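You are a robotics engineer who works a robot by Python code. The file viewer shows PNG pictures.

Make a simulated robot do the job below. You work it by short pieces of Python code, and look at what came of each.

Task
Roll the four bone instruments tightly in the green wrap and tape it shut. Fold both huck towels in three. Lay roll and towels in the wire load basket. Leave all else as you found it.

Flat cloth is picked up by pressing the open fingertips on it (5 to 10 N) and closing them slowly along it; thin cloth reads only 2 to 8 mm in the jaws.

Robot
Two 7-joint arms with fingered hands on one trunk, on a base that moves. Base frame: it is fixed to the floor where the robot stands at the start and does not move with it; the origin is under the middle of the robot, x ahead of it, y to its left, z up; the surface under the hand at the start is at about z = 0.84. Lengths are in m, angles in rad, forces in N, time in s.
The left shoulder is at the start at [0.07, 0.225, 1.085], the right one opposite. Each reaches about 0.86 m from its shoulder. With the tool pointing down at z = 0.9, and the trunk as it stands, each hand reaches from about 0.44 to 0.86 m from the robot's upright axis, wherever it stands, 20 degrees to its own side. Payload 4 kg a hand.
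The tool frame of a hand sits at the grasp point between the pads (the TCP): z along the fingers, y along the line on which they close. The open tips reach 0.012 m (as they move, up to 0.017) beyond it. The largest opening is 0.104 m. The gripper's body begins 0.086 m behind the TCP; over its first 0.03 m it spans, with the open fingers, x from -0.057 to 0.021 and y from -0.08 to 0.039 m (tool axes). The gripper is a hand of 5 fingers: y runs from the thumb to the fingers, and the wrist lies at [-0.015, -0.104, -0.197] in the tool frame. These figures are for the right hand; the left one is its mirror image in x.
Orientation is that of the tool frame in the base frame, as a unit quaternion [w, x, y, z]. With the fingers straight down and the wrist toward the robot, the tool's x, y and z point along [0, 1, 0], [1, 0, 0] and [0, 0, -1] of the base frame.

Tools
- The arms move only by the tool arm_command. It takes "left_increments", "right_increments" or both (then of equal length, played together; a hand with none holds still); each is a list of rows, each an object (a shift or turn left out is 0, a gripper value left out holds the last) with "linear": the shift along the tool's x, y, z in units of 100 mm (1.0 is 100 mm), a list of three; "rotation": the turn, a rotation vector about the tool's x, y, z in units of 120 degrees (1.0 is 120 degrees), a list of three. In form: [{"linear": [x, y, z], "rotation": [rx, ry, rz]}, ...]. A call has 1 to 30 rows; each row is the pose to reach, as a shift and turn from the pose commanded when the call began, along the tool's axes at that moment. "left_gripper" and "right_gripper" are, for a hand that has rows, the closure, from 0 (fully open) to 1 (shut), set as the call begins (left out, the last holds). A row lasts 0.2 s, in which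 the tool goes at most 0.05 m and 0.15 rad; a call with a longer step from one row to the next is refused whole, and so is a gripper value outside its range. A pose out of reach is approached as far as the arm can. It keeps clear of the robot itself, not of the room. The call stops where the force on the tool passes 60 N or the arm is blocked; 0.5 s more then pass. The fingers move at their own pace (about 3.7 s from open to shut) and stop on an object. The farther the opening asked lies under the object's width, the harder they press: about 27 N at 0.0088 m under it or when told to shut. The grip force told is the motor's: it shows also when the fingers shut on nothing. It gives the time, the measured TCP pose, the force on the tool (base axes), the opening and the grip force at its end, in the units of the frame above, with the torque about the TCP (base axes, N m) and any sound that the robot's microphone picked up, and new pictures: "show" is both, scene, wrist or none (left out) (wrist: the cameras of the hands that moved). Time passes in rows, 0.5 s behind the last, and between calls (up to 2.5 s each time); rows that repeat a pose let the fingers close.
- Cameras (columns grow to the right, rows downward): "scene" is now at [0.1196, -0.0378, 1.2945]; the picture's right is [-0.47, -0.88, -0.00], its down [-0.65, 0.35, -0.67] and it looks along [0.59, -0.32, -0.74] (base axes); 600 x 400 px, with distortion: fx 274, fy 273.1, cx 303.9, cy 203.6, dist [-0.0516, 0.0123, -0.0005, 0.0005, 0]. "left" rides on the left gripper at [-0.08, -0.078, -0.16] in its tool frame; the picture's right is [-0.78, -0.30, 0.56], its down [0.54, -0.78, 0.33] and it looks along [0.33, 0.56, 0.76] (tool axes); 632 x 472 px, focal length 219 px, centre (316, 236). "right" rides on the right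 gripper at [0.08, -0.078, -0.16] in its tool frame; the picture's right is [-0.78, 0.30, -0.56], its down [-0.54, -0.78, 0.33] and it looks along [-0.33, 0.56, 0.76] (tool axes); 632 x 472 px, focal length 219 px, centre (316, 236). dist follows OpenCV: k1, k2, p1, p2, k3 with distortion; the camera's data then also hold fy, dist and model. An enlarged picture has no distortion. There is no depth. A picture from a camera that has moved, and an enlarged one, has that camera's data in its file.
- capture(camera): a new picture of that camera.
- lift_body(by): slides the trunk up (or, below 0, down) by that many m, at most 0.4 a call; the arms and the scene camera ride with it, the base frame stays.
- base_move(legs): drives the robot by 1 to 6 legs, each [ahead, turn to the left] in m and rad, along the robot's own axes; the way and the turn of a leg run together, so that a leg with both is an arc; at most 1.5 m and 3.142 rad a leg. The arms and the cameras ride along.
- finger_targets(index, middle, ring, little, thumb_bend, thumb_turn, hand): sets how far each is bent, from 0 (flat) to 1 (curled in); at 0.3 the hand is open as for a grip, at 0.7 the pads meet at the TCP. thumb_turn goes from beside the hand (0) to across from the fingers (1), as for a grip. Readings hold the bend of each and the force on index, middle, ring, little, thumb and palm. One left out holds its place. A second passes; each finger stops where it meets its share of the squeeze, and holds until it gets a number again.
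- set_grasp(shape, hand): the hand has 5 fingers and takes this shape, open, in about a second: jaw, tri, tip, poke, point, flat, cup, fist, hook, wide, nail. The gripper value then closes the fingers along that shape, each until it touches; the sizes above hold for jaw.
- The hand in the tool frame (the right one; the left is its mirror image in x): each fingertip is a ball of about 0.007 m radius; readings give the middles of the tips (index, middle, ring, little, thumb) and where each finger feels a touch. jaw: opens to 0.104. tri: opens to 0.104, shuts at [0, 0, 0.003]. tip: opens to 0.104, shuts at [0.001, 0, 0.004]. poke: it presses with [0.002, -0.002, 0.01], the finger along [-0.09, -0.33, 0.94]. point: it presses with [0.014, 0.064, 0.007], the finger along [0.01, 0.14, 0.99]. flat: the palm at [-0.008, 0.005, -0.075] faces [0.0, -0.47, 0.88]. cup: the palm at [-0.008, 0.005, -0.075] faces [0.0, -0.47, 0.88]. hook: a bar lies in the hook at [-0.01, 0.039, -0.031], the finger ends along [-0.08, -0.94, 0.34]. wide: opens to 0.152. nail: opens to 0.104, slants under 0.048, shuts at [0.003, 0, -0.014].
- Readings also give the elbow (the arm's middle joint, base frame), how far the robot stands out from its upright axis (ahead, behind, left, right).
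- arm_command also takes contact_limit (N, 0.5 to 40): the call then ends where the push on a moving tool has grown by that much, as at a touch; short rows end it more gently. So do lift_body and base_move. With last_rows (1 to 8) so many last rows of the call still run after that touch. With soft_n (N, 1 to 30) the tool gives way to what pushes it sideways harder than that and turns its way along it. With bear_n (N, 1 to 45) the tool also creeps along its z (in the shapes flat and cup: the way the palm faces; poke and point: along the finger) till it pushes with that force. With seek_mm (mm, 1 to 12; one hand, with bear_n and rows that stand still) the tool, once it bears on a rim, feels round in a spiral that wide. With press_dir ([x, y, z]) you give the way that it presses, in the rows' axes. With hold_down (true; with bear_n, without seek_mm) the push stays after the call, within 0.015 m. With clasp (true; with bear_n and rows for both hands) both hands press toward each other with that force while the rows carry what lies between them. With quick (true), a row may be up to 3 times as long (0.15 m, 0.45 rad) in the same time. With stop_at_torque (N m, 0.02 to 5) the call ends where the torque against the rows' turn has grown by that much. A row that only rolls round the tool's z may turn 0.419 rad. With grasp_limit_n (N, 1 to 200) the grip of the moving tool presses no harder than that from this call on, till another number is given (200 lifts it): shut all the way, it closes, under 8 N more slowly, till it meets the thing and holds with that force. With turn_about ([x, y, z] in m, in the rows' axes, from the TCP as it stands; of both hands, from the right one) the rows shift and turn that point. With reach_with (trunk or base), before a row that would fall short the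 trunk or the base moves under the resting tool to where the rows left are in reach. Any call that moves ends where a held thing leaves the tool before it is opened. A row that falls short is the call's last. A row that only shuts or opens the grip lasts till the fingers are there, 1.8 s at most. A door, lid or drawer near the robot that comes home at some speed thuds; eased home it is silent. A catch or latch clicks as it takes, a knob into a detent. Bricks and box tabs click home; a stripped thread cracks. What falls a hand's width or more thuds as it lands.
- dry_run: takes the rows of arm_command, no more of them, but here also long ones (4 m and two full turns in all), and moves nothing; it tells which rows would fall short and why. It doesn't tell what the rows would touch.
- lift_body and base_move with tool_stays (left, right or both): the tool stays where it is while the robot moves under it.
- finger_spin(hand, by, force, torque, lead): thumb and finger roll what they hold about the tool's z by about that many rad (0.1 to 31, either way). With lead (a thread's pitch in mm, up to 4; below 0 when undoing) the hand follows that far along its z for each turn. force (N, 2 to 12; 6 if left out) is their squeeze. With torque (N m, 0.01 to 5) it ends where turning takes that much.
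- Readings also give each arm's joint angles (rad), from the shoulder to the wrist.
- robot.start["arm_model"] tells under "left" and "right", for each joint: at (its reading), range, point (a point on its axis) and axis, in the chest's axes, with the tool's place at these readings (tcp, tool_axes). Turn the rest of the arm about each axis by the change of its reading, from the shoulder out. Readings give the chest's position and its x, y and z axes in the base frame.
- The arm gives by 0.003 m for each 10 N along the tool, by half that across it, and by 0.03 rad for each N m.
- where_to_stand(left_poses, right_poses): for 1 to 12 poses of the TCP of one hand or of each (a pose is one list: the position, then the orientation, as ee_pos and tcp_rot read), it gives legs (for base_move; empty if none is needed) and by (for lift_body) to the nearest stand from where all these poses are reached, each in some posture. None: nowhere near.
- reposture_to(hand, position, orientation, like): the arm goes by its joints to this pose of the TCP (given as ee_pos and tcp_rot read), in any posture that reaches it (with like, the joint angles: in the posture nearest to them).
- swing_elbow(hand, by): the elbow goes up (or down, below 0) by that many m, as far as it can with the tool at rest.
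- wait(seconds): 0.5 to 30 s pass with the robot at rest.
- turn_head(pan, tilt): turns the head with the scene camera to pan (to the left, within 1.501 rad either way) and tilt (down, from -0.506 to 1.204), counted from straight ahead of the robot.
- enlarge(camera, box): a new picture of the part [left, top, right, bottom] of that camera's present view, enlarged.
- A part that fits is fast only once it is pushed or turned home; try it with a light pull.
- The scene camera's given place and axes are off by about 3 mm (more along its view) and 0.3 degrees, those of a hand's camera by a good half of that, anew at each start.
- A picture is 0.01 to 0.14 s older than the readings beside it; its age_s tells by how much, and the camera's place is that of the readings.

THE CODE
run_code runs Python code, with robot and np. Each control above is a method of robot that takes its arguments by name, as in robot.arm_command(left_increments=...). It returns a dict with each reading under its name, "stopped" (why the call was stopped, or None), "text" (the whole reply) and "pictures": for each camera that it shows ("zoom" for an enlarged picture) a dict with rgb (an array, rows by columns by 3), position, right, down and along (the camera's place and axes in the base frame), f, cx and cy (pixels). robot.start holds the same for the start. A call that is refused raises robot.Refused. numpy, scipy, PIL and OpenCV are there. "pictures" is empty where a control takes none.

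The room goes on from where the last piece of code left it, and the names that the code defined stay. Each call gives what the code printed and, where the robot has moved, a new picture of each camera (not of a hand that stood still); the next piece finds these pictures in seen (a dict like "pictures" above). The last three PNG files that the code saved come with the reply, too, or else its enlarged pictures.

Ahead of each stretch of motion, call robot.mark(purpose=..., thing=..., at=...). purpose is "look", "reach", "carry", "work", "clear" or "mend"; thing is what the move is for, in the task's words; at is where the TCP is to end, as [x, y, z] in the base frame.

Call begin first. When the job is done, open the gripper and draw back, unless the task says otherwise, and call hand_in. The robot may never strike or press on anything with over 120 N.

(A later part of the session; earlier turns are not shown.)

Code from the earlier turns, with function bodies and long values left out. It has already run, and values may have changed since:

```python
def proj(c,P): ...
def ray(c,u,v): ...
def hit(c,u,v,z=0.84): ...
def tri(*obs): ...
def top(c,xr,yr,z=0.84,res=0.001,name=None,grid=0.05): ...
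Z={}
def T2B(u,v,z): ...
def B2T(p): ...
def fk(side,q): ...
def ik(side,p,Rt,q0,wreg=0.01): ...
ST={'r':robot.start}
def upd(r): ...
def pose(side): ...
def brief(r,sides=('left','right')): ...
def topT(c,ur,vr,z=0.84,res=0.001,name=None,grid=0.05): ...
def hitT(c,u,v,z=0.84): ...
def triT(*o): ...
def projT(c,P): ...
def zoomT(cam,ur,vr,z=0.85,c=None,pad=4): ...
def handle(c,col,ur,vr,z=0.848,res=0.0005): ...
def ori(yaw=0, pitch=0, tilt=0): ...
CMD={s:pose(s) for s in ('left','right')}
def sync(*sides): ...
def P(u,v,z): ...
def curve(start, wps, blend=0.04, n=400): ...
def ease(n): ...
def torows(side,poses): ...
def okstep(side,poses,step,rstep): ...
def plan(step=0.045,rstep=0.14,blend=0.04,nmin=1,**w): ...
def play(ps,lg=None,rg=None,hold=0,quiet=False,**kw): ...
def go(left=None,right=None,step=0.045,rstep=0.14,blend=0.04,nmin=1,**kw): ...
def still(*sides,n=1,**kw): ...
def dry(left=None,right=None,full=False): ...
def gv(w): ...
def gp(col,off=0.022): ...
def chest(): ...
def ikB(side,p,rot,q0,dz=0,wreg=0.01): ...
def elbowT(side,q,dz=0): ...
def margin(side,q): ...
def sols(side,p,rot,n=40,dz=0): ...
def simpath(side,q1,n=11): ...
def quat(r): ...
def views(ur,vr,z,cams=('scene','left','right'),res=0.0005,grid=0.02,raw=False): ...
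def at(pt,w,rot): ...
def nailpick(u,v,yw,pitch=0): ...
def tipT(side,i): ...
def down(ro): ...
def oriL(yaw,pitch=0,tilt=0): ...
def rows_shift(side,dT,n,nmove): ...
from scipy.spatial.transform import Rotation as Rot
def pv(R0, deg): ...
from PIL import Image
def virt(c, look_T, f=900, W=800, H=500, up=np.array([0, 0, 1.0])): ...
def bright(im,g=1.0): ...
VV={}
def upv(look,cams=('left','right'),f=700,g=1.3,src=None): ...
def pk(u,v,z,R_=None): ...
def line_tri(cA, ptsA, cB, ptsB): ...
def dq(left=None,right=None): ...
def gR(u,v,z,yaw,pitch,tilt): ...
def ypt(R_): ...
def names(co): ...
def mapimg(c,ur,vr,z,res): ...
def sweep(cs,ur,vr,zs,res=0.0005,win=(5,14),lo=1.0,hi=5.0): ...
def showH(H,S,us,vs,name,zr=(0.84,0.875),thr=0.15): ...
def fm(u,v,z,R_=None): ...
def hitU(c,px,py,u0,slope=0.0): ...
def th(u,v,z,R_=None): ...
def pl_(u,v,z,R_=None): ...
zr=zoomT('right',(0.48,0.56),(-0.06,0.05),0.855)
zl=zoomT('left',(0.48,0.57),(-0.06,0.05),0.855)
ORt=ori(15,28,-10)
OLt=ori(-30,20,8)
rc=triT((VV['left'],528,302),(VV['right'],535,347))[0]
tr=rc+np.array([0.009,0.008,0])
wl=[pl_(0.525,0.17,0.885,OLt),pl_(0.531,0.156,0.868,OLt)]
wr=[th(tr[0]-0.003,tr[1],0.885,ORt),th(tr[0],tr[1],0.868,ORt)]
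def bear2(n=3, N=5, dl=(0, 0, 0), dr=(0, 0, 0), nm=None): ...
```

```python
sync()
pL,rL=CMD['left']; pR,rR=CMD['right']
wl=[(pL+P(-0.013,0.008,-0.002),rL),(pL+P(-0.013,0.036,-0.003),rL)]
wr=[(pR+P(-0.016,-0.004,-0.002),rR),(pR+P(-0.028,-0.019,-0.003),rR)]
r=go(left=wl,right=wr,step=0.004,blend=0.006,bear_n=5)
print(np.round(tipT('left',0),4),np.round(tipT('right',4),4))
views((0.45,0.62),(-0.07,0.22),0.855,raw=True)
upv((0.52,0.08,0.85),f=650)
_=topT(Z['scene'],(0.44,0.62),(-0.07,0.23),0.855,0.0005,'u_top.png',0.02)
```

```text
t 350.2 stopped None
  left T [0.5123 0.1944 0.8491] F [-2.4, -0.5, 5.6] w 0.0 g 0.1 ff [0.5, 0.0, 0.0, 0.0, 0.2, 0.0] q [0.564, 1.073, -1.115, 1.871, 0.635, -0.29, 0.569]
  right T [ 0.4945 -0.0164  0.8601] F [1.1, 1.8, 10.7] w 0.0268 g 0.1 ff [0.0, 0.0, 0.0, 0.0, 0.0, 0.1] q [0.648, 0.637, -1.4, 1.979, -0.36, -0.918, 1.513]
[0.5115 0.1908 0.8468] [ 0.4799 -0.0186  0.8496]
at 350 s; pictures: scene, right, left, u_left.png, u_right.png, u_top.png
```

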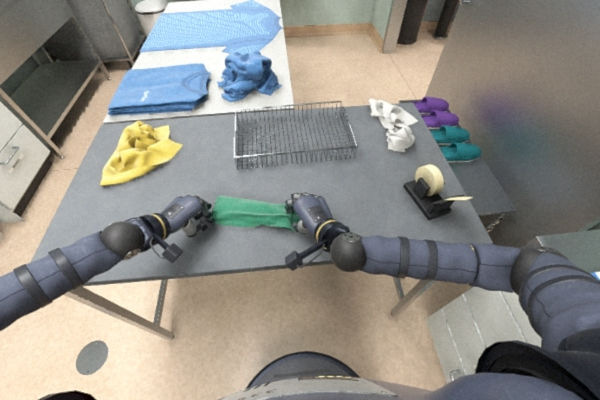

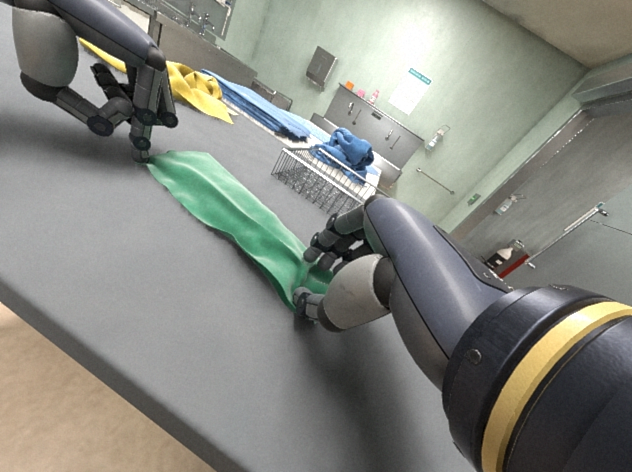

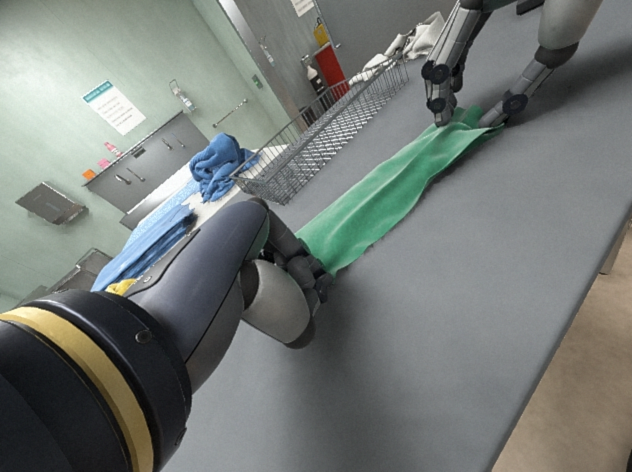

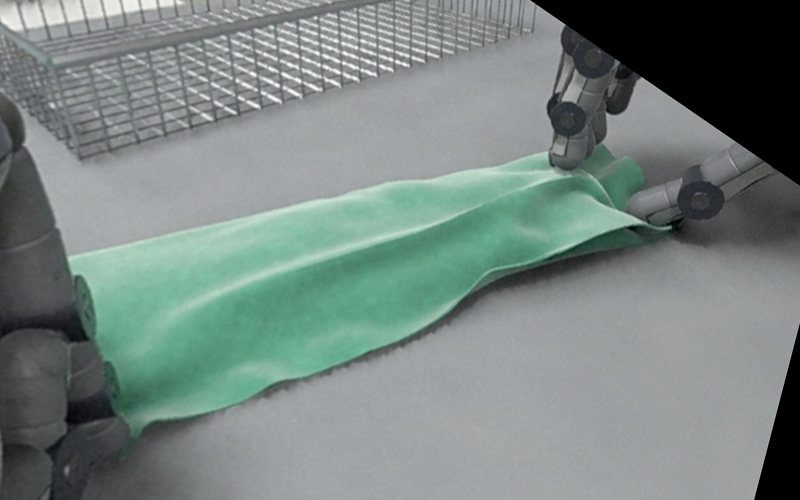

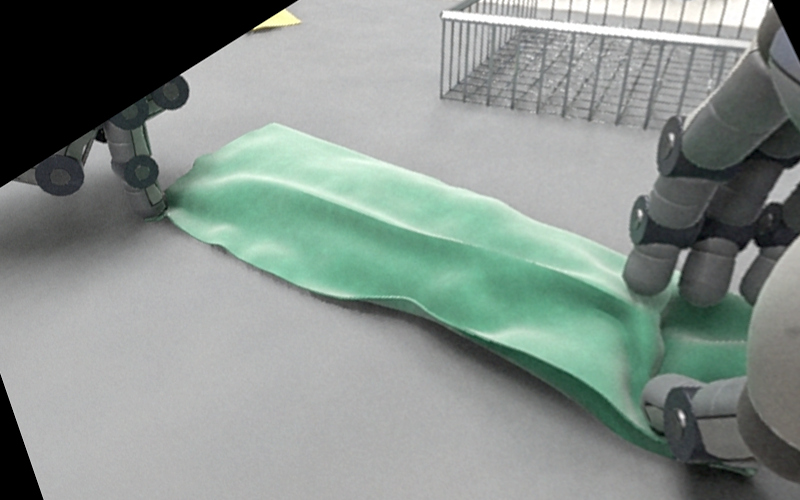

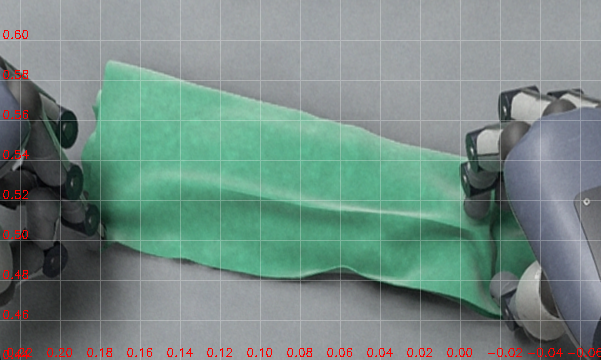

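```python
sync()
pL,rL=CMD['left']; pR,rR=CMD['right']
robot.mark(purpose="reach", thing="the roll in the green wrap", at=[float(x) for x in P(0.47,0.13,0.885)])
wl=[(pL+P(0,0,0.03),rL),(P(0.475,0.14,0.90),ori(-14,22,0))]
wr=[(pR+P(0,0,0.03),rR),(P(0.50,-0.12,0.915),ori(45,35,-5))]
print(dq(wl,wr))
r=go(left=wl,right=wr,step=0.03,blend=0.015)
r=upd(robot.set_grasp(shape='flat',hand='left')); sync()
print(ST['r']['left_fingertips'],[np.round(tipT('left',i),4) for i in range(5)])
views((0.45,0.62),(-0.07,0.22),0.855,raw=True)
upv((0.52,0.09,0.89),f=500,cams=('right',),src={'right':robot.capture(camera='right')['pictures']['right']})
_=topT(Z['left'],(0.44,0.62),(-0.07,0.23),0.85,0.0005,'u_top.png',0.02)
_=topT(Z['scene'],(0.44,0.62),(-0.07,0.23),0.85,0.0005,'u_top2.png',0.02)
```

```text
every row is in reach
t 352.1 stopped None
  left T [0.4754 0.1405 0.8976] F [-0.7, -0.4, 2.4] w 0.0 g 0.1 ff [0.0, 0.0, 0.1, 0.1, 0.0, 0.1] q [0.258, 0.813, -0.829, 2.248, -0.058, -1.025, 0.963]
  right T [ 0.4995 -0.122   0.9097] F [-1.2, 1.6, -0.5] w 0.0268 g 0.1 ff [0.1, 0.0, 0.1, 0.1, 0.0, 0.0] q [0.757, 1.075, -1.34, 1.963, -0.3, -0.075, 1.419]
[[-0.0089, 0.0926, -0.0196], [0.0105, 0.0994, -0.0126], [0.033, 0.0934, -0.0188], [0.0557, 0.0665, -0.0265], [-0.0438, 0.0535, -0.0468]] [array([0.5504, 0.112 , 0.9502]), array([0.5638, 0.1287, 0.9463]), array([0.5616, 0.1524, 0.9499]), array([0.5401, 0.1812, 0.9472]), array([0.4969, 0.0895, 0.9608])]
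at 353 s; pictures: scene, right, left, u_right.png, u_top.png, u_top2.png
```

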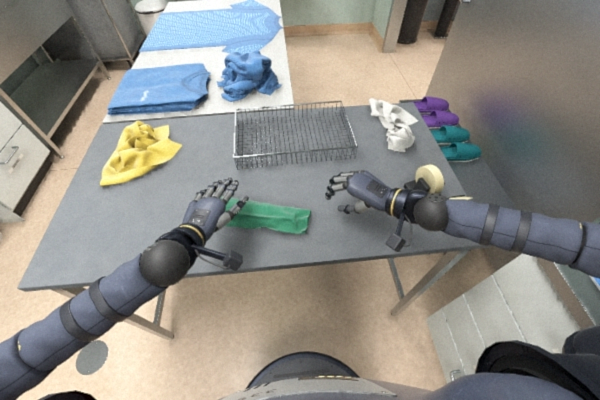

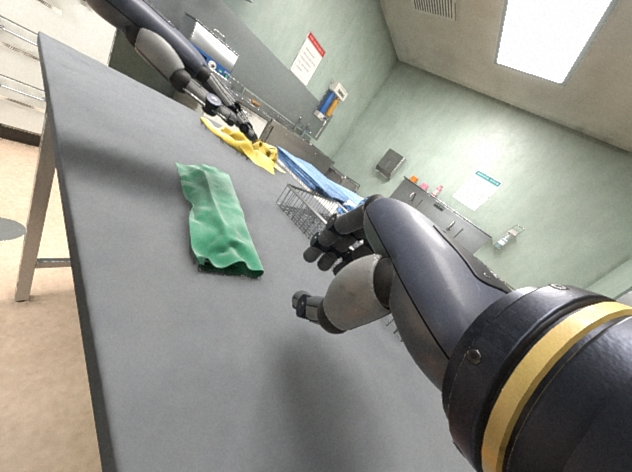

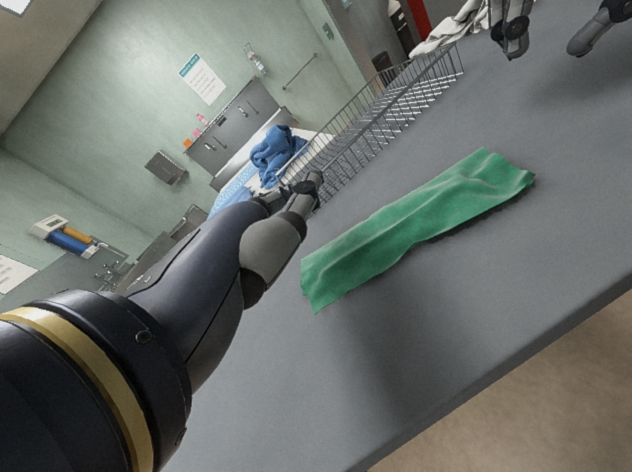

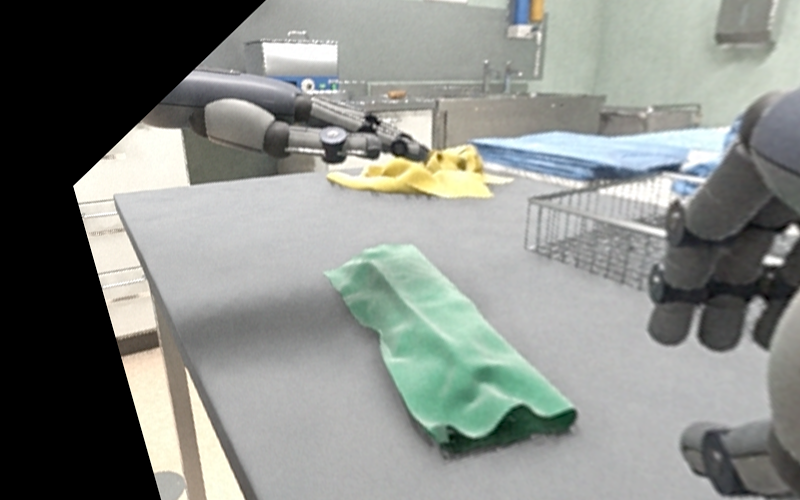

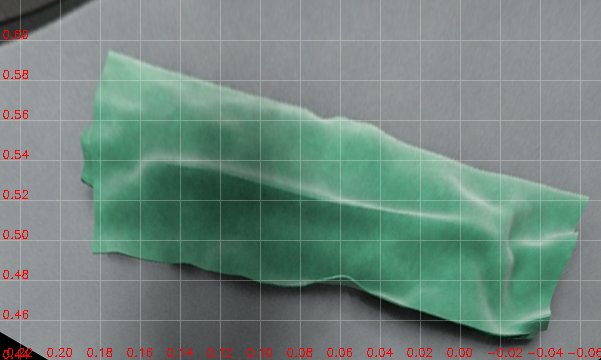

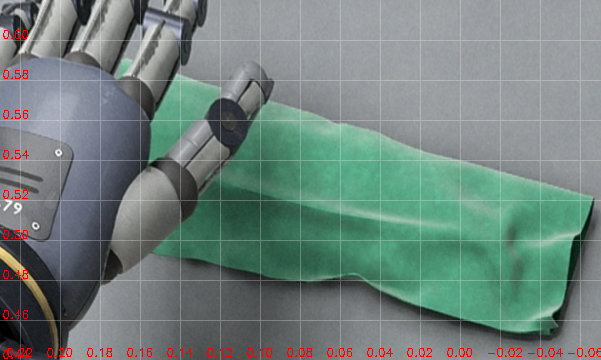

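```python
zr=zoomT('right',(0.445,0.53),(-0.075,-0.03),0.85)
upv((0.49,-0.04,0.85),f=1700,cams=('right',),g=1.9,src={'right':zr})
zh=robot.enlarge(camera='right',box=[90,0,290,150])['pictures']['zoom']
a=virt(zh,(0.50,0.12,0.955),f=1500); Image.fromarray(bright(a['rgb'],1.3)).save('a.png')
print(np.round(B2T(np.array(zr['position'])),3))
```

```text
[ 0.341 -0.186  1.003]
at 353 s; pictures: u_right.png, a.png
```

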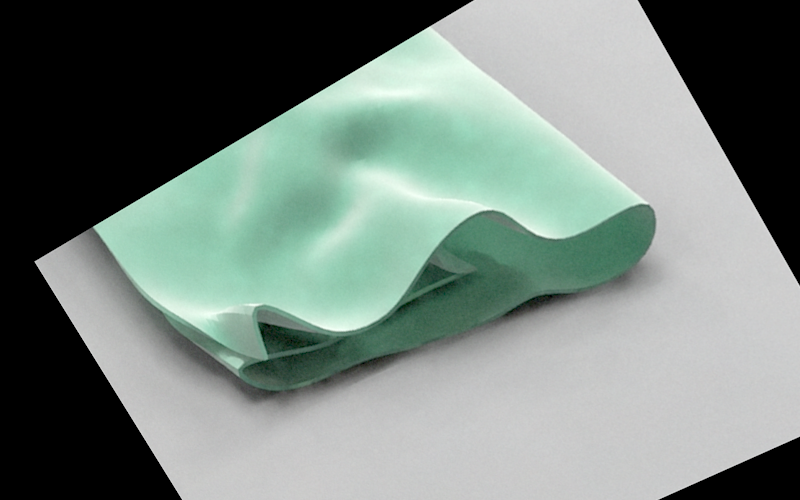

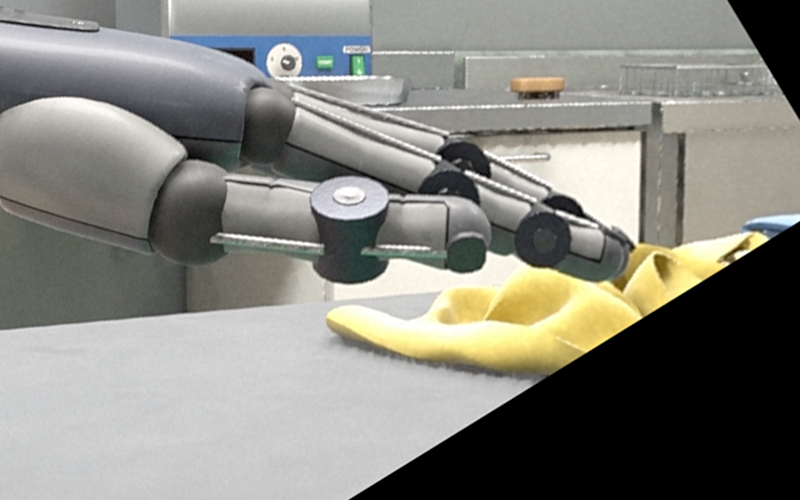

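```python
FM=np.array([0.0105,0.0994,-0.0126])
OF=ori(-17,27,0)
def fl(u,v,z,R_=None): return at(FM,P(u,v,z),R_ if R_ is not None else OF)
robot.mark(purpose="reach", thing="the roll in the green wrap", at=[float(x) for x in fl(0.513,0.062,0.865)[0]])
w=[fl(0.515,0.075,0.90),fl(0.513,0.062,0.874)]
print(dq(w+[fl(0.513,0.062,0.862),fl(0.58,0.042,0.862)],None))
r=go(left=w,step=0.025,blend=0.02)
r=go(left=[fl(0.513,0.062,0.863)],step=0.003,contact_limit=6)
print([np.round(tipT('left',i),4) for i in range(5)])
r=still('left',n=3,bear_n=7,press_dir=down(OF))
print([np.round(tipT('left',i),4) for i in range(5)],ST['r'].get('left_touch'))
views((0.44,0.60),(-0.08,0.20),0.855,raw=True)
upv((0.52,0.06,0.855),f=700)
```

```text
every row is in reach
t 354.7 stopped None
  left T [0.4305 0.0758 0.8177] F [-1.8, 1.8, 1.9] w 0.0 g 0.1 ff [0.0, 0.1, 0.0, 0.0, 0.0, 0.0] q [0.04, 0.63, -0.932, 2.091, -0.538, -0.841, 1.107]
t 356.1 stopped None
  left T [0.4308 0.0753 0.8063] F [-0.9, 0.3, 2.4] w 0.0 g 0.0 ff [0.1, 0.0, 0.0, 0.0, 0.0, 0.0] q [0.028, 0.616, -0.929, 2.054, -0.564, -0.813, 1.122]
[array([0.4982, 0.0432, 0.866 ]), array([0.5154, 0.0606, 0.8722]), array([0.5124, 0.0844, 0.8719]), array([0.4954, 0.1129, 0.8717]), array([0.4477, 0.0287, 0.8742])]
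t 357.2 stopped None
  left T [0.4305 0.0759 0.8028] F [-0.7, 0.6, 4.4] w 0.0 g 0.1 ff [0.1, 0.0, 0.0, 0.0, 0.0, 0.0] q [0.023, 0.614, -0.927, 2.046, -0.572, -0.803, 1.131]
[array([0.4978, 0.0438, 0.8625]), array([0.515 , 0.0612, 0.8687]), array([0.512 , 0.085 , 0.8684]), array([0.4951, 0.1136, 0.8682]), array([0.4473, 0.0293, 0.8707])] None
at 357 s; pictures: scene, left, v_right.png, u_left.png, u_right.png
```

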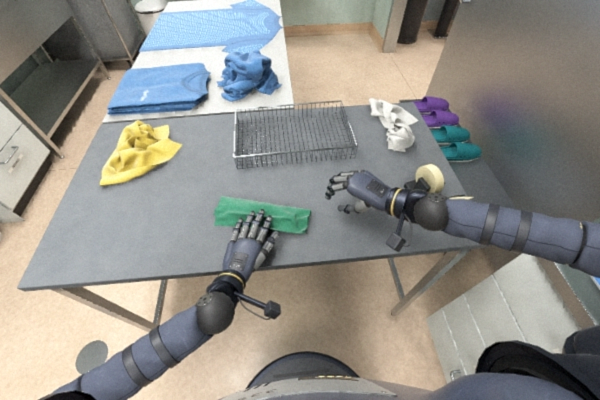

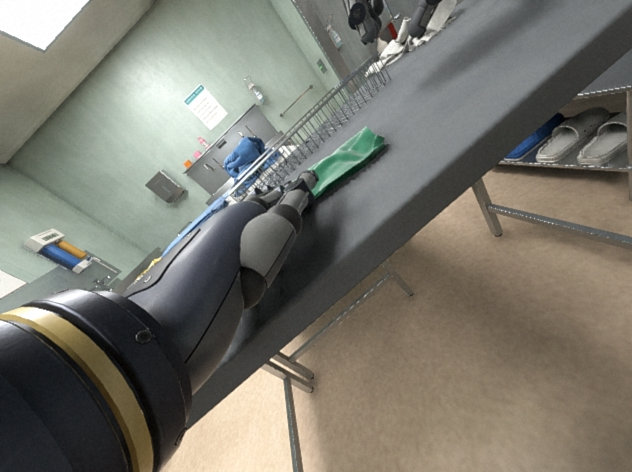

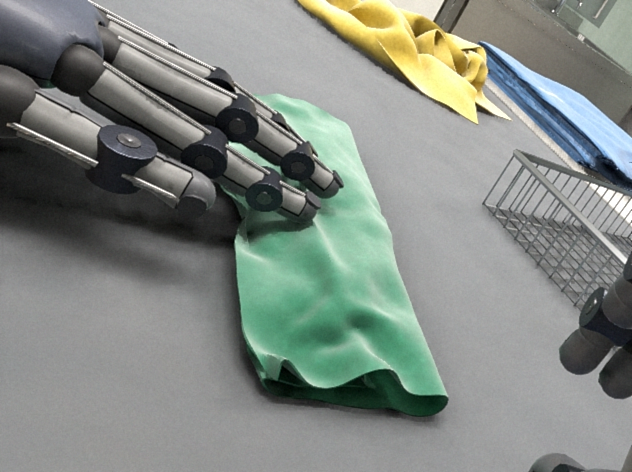

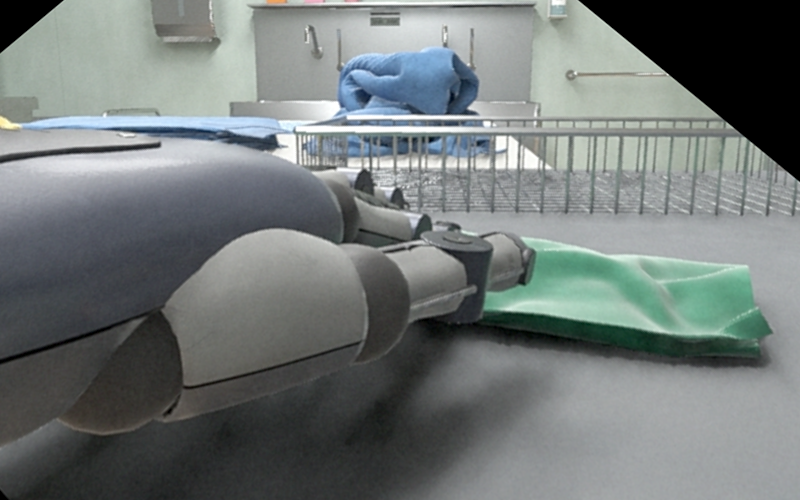

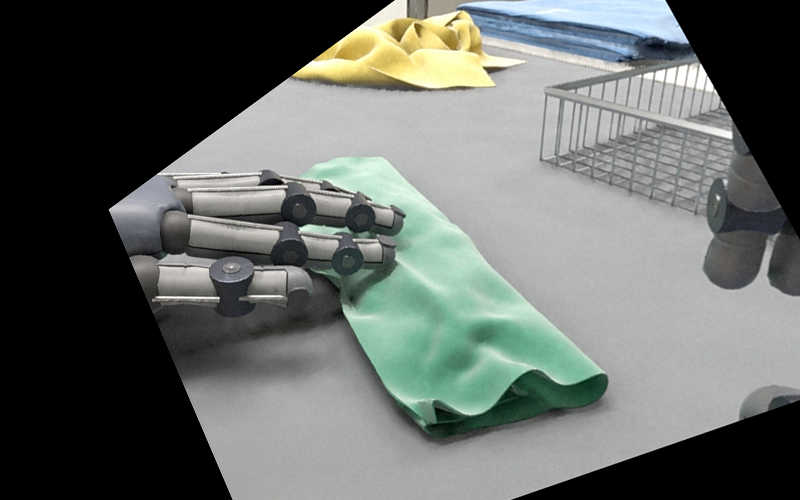

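```python
sync()
FM=np.array(ST['r']['left_fingertips'][1]); print(FM)
FW=P(np.cos(np.radians(-17)),np.sin(np.radians(-17)),0)
OF=Rot.from_rotvec(-np.radians(7)*FW)*ori(-17,25,0)
tips=np.array(ST['r']['left_fingertips']); p_,r_=fl(0.515,0.061,0.865)
print(np.round([B2T(p_+r_.apply(t)) for t in tips],4))
robot.mark(purpose="work", thing="roll the green wrap forward", at=[float(x) for x in fl(0.548,0.051,0.863)[0]])
r=go(left=[fl(0.515,0.061,0.8645)],step=0.002,rstep=0.05,contact_limit=8)
r=still('left',n=2,bear_n=7,press_dir=down(OF))
print([np.round(tipT('left',i),4) for i in range(5)],ST['r'].get('left_touch'))
sync(); p_,r_=CMD['left']
r=go(left=[(p_+FW*0.035,r_)],step=0.005,bear_n=7,press_dir=down(OF))
print([np.round(tipT('left',i),4) for i in range(5)],ST['r'].get('left_touch'))
views((0.44,0.62),(-0.08,0.20),0.855,raw=True)
upv((0.53,0.06,0.855),f=700)
_=topT(Z['scene'],(0.44,0.62),(-0.08,0.22),0.85,0.0005,'u_top2.png',0.02)
```

```text
[ 0.0107  0.1058 -0.02  ]
[[0.4975 0.0431 0.8618]
 [0.515  0.061  0.865 ]
 [0.5119 0.0846 0.8625]
 [0.4948 0.1131 0.8605]
 [0.4477 0.0296 0.8749]]
t 359.1 stopped None
  left T [0.4264 0.0692 0.804 ] F [-1.5, 0.0, -0.1] w 0.0 g 0.1 ff [0.0, 0.0, 0.0, 0.0, 0.0, 0.0] q [0.024, 0.628, -0.908, 2.054, -0.475, -0.764, 1.169]
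t 360.0 stopped None
  left T [0.4265 0.069  0.7999] F [-2.6, 0.2, 3.5] w 0.0 g 0.1 ff [0.0, 0.0, 0.1, 0.0, 0.1, 0.0] q [0.016, 0.623, -0.904, 2.039, -0.496, -0.745, 1.18]
[array([0.4971, 0.0432, 0.8598]), array([0.515 , 0.0611, 0.8617]), array([0.5119, 0.0847, 0.8592]), array([0.4948, 0.1131, 0.857 ]), array([0.4476, 0.0296, 0.871 ])] None
t 362.3 stopped None
  left T [0.4595 0.059  0.7949] F [-2.3, 1.5, 6.1] w 0.0 g 0.0 ff [0.0, 0.0, 0.0, 0.1, 0.1, 0.0] q [0.094, 0.564, -0.904, 1.941, -0.45, -0.721, 1.148]
[array([0.5315, 0.0315, 0.8607]), array([0.5472, 0.0499, 0.8568]), array([0.5449, 0.0741, 0.8554]), array([0.527 , 0.103 , 0.8529]), array([0.4798, 0.0195, 0.8662])] None
at 363 s; pictures: scene, left, u_left.png, u_right.png, u_top2.png
```

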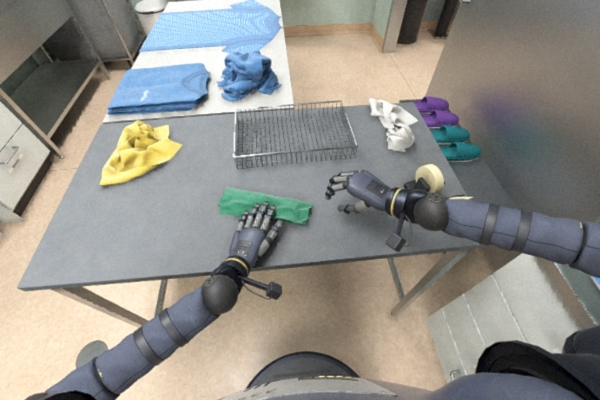

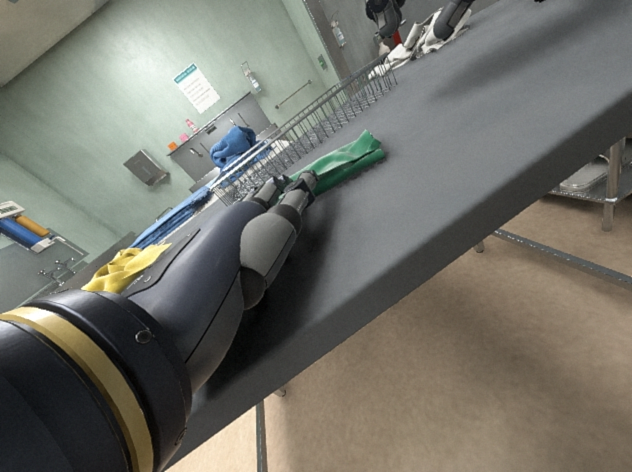

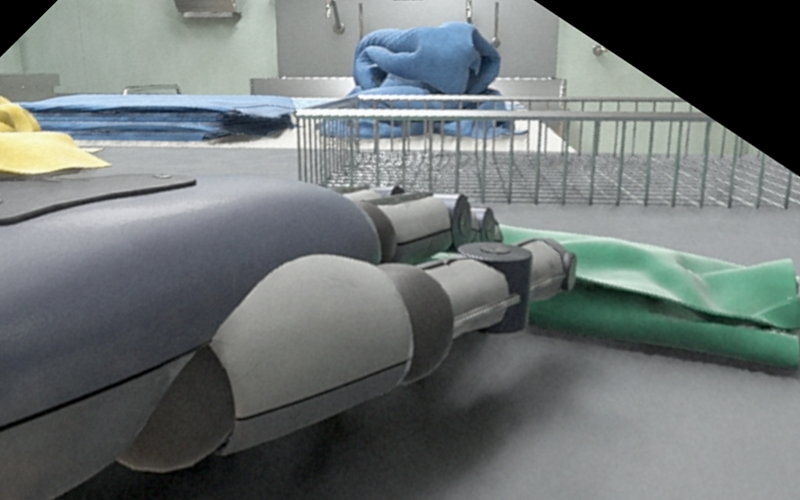

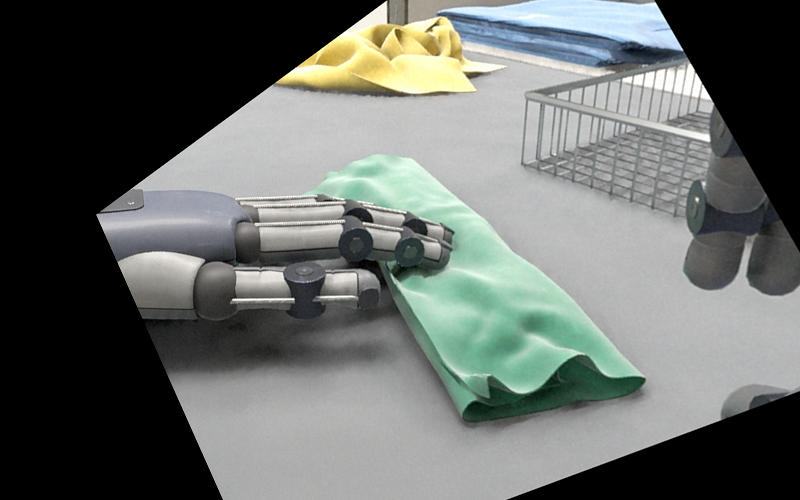

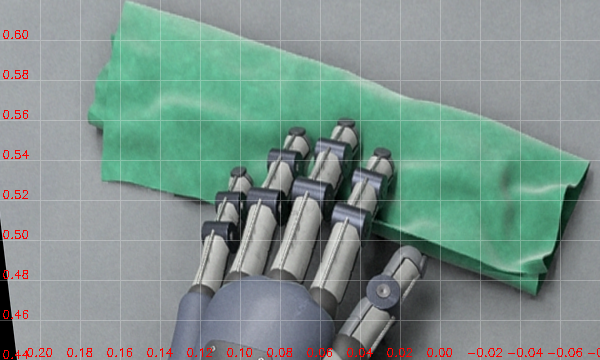

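```python
sync()
OF=Rot.from_rotvec(-np.radians(3)*FW)*ori(-17,26,0)
m_=tipT('left',1)
a_=fl(m_[0],m_[1],0.8612); b_=fl(m_[0]+0.032*0.956,m_[1]-0.032*0.292,0.8612)
robot.mark(purpose="work", thing="roll the green wrap forward", at=[float(x) for x in b_[0]])
r=go(left=[a_,b_],step=0.005,blend=0.001,contact_limit=10)
print([np.round(tipT('left',i),4) for i in range(5)],ST['r'].get('left_touch'))
views((0.46,0.65),(-0.09,0.19),0.855,raw=True)
upv((0.55,0.05,0.855),f=700)
_=topT(Z['scene'],(0.46,0.66),(-0.10,0.20),0.85,0.0005,'u_top2.png',0.02)
```

```text
t 365.5 stopped None
  left T [0.4911 0.0524 0.7948] F [-3.0, -0.2, 4.3] w 0.0 g 0.0 ff [0.0, 0.0, 0.1, 0.0, 0.0, 0.0] q [0.185, 0.508, -0.923, 1.866, -0.396, -0.759, 1.073]
[array([0.5621, 0.0226, 0.8594]), array([0.5788, 0.0417, 0.8575]), array([0.5761, 0.0645, 0.8565]), array([0.5582, 0.0934, 0.8555]), array([0.5113, 0.0091, 0.8639])] None
at 366 s; pictures: scene, left, u_left.png, u_right.png, u_top2.png
```

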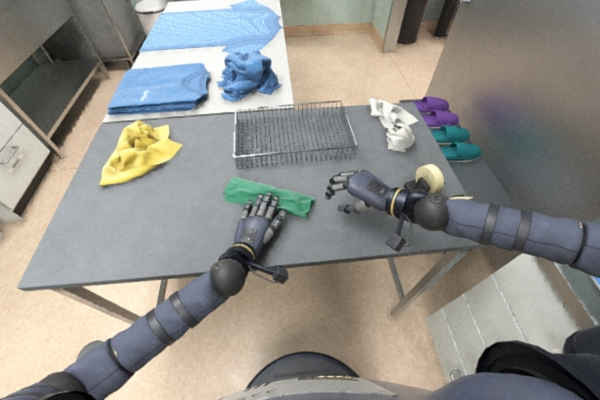

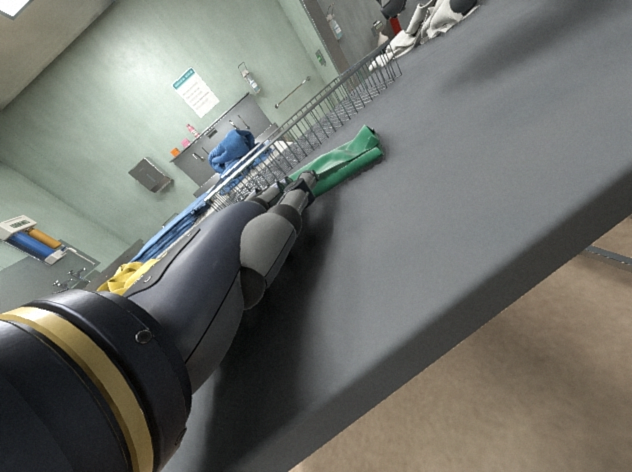

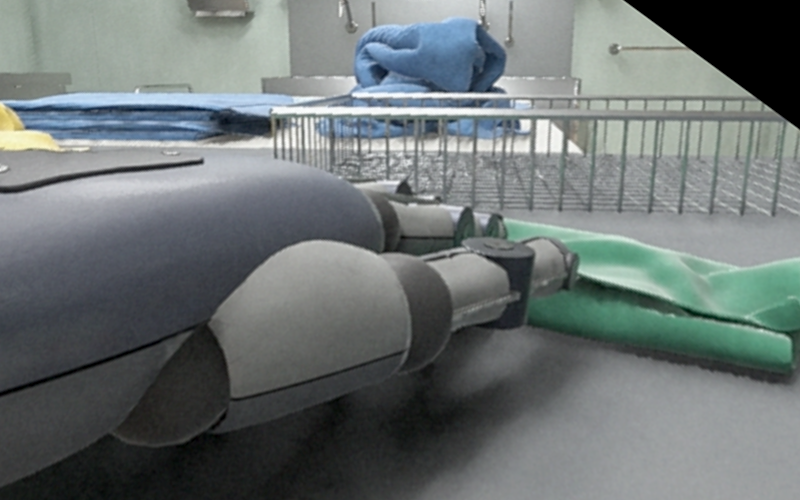

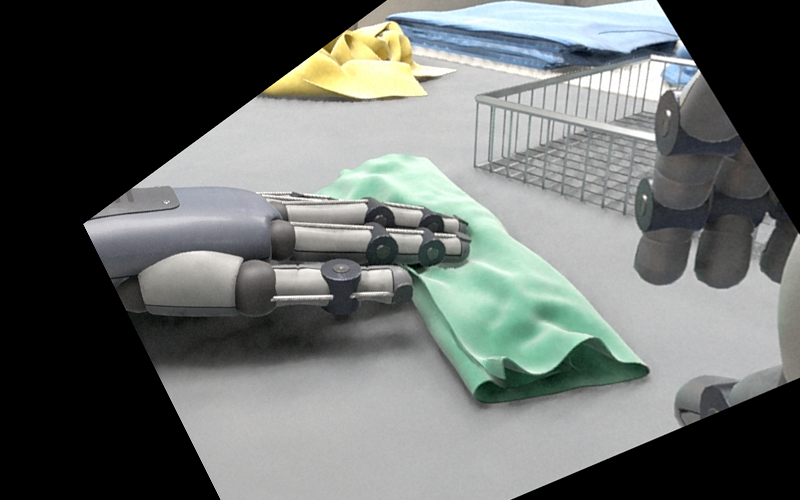

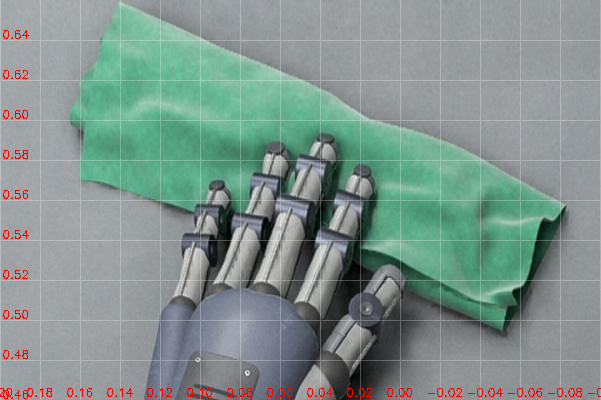

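```python
sync()
m_=tipT('left',1); rL=CMD['left'][1]
OF2=Rot.from_rotvec([0,0,np.radians(15)])*rL
tg=at(FM,P(0.50,0.062,m_[2]),OF2)
robot.mark(purpose="mend", thing="draw the roll back from the basket", at=[float(x) for x in tg[0]])
print(dq([tg],None))
r=go(left=[tg],step=0.008,rstep=0.05,bear_n=8,press_dir=down(rL))
print([np.round(tipT('left',i),4) for i in range(5)],ST['r'].get('left_touch'))
views((0.42,0.60),(-0.09,0.20),0.855,raw=True)
upv((0.50,0.05,0.855),f=700)
_=topT(Z['scene'],(0.42,0.62),(-0.10,0.22),0.85,0.0005,'u_top2.png',0.02)
```

```text
every row is in reach
t 368.5 stopped None
  left T [0.4142 0.0498 0.7925] F [-0.4, -1.4, 8.4] w 0.096 g 0.0 ff [0.1, 0.1, 0.1, 0.0, 0.1, 0.0] q [-0.106, 0.361, -0.89, 1.984, -0.822, -1.007, 1.213]
[array([0.4897, 0.0391, 0.8579]), array([0.5016, 0.0607, 0.8569]), array([0.492 , 0.0833, 0.8543]), array([0.4673, 0.1061, 0.8548]), array([0.4438, 0.0124, 0.8617])] None
at 369 s; pictures: scene, left, u_left.png, u_right.png, u_top2.png
```

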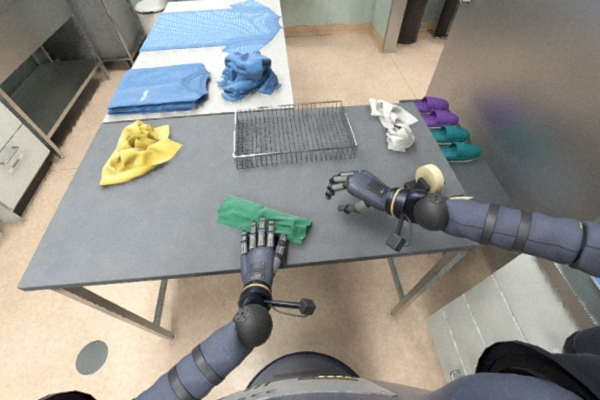

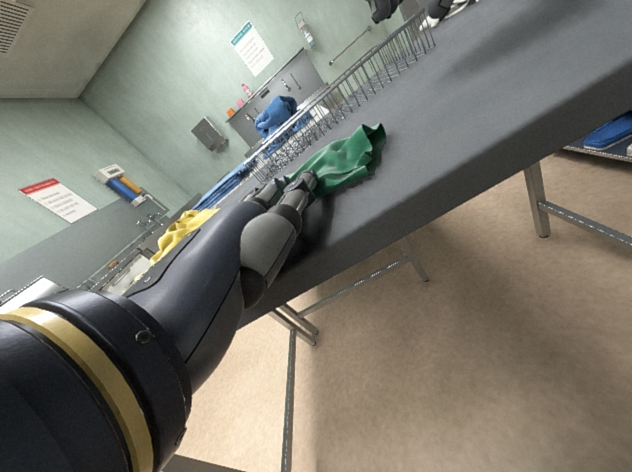

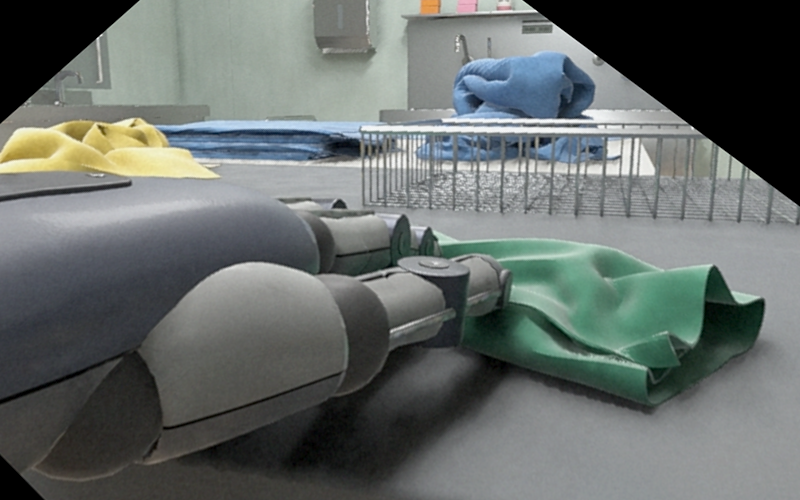

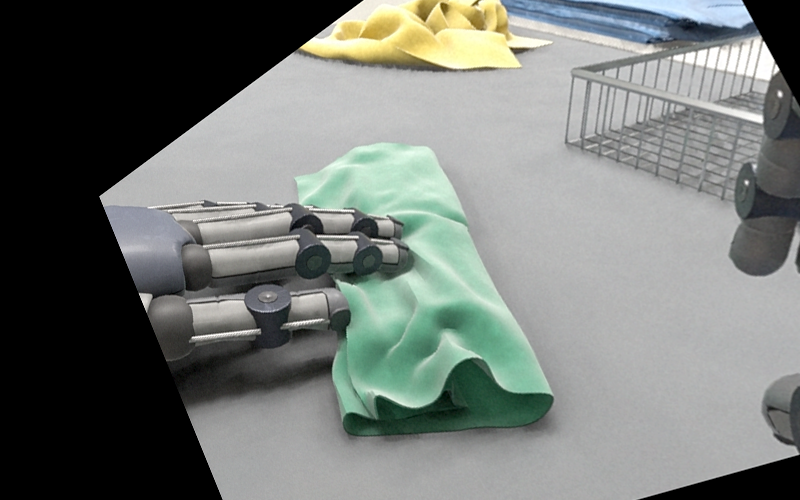

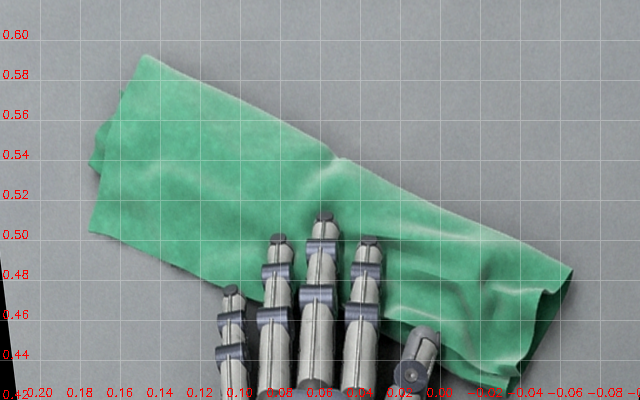

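```python
sync()
robot.mark(purpose="clear", thing="the roll in the green wrap", at=[float(x) for x in P(0.44,0.17,0.86)])
p_,r_=CMD['left']
r=go(left=[(p_+P(0,0,0.03),r_),(P(0.45,0.17,0.87),ori(-30,25,8))],step=0.03,blend=0.015)
views((0.41,0.61),(-0.09,0.20),0.855,raw=True)
upv((0.50,0.05,0.855),f=750)
_=topT(Z['scene'],(0.40,0.62),(-0.10,0.22),0.85,0.0005,'u_top2.png',0.02)
print(np.round(B2T(pose('left')[0]),4),np.round(B2T(CMD['left'][0]),4))
```

```text
t 370.7 stopped None
  left T [0.4504 0.1706 0.865 ] F [-2.5, 0.6, 0.9] w 0.0 g 0.1 ff [0.0, 0.1, 0.1, 0.1, 0.1, 0.0] q [0.276, 1.134, -0.932, 2.094, 0.18, -0.307, 0.941]
[0.4504 0.1706 0.865 ] [0.45 0.17 0.87]
at 371 s; pictures: scene, left, u_left.png, u_right.png, u_top2.png
```

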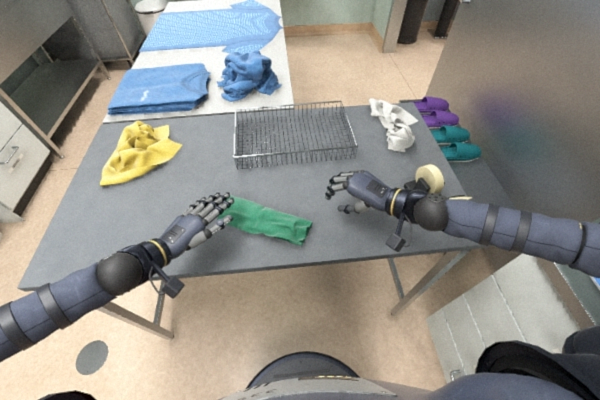

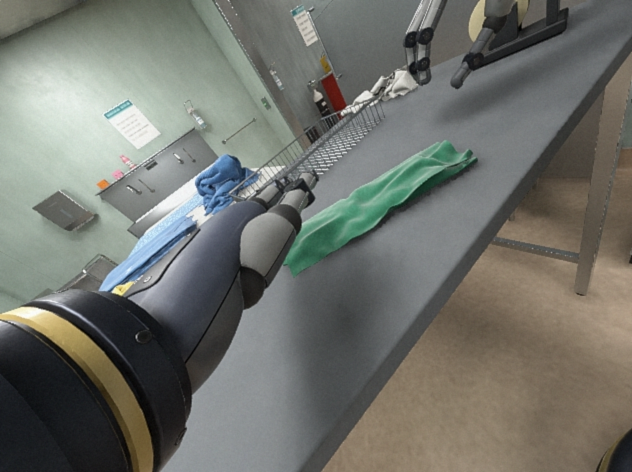

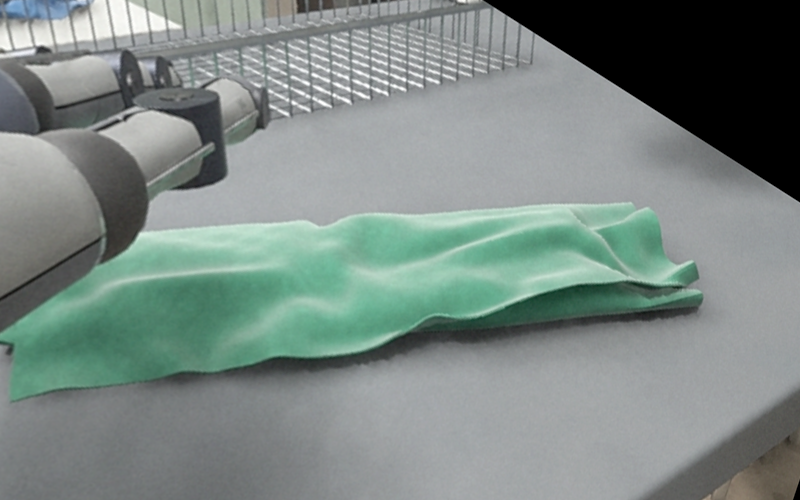

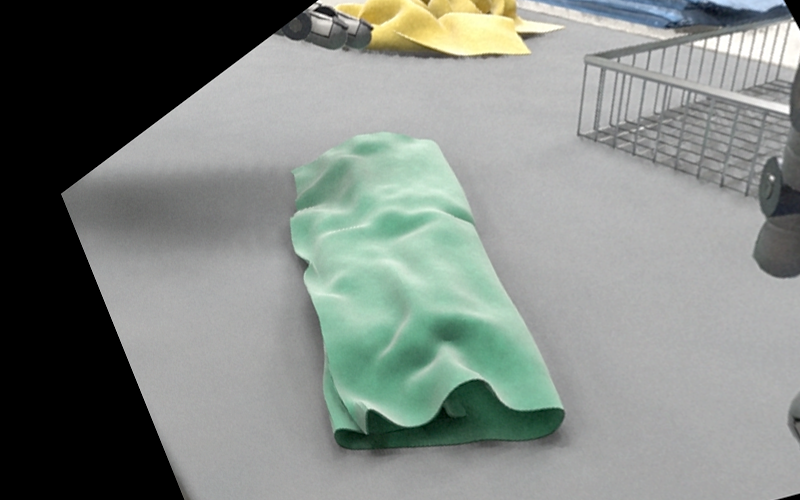

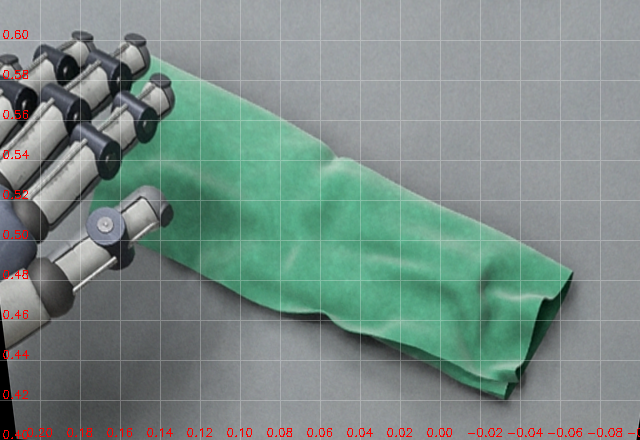

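```python
sync()
AX=np.array([0.899,-0.438]); EX=np.array([0.438,0.899]); C0=np.array([0.421,-0.032])
q_=C0+0.021*EX+0.013*AX
OQ=ori(-12,2,-3)
robot.mark(purpose="reach", thing="near fold of the green wrap", at=[float(x) for x in P(q_[0],q_[1],0.853)])
w=[(P(q_[0]+0.01,q_[1]-0.025,0.905),ori(5,10,-5)),(P(q_[0],q_[1],0.875),OQ)]
print(dq(None,w+[(P(q_[0],q_[1],0.853),OQ),(P(q_[0]+0.05,q_[1]-0.02,0.90),ori(0,0,-15))]))
r=go(right=w,step=0.025,blend=0.02,rg=gv(0.034))
print([np.round(tipT('right',i),4) for i in range(5)])
views((0.40,0.52),(-0.08,0.06),0.85,raw=True)
upv((0.45,-0.015,0.85),f=1100)
_=topT(Z['right'],(0.39,0.53),(-0.09,0.10),0.848,0.0004,'u_top2.png',0.02)
```

```text
every row is in reach
t 373.2 stopped None
  right T [ 0.4411 -0.0193  0.8751] F [-2.9, 0.7, -0.4] w 0.0332 g 0.0 ff [0.1, 0.0, 0.0, 0.0, 0.0, 0.1] q [0.911, 0.387, -1.494, 2.042, 0.255, -1.756, 1.712]
[array([ 0.4657, -0.0183,  0.8724]), array([ 0.4633, -0.0347,  0.8717]), array([ 0.4602, -0.0522,  0.8731]), array([ 0.4573, -0.0672,  0.8866]), array([ 0.4161, -0.0156,  0.8713])]
at 373 s; pictures: scene, right, u_left.png, u_right.png, u_top2.png
```

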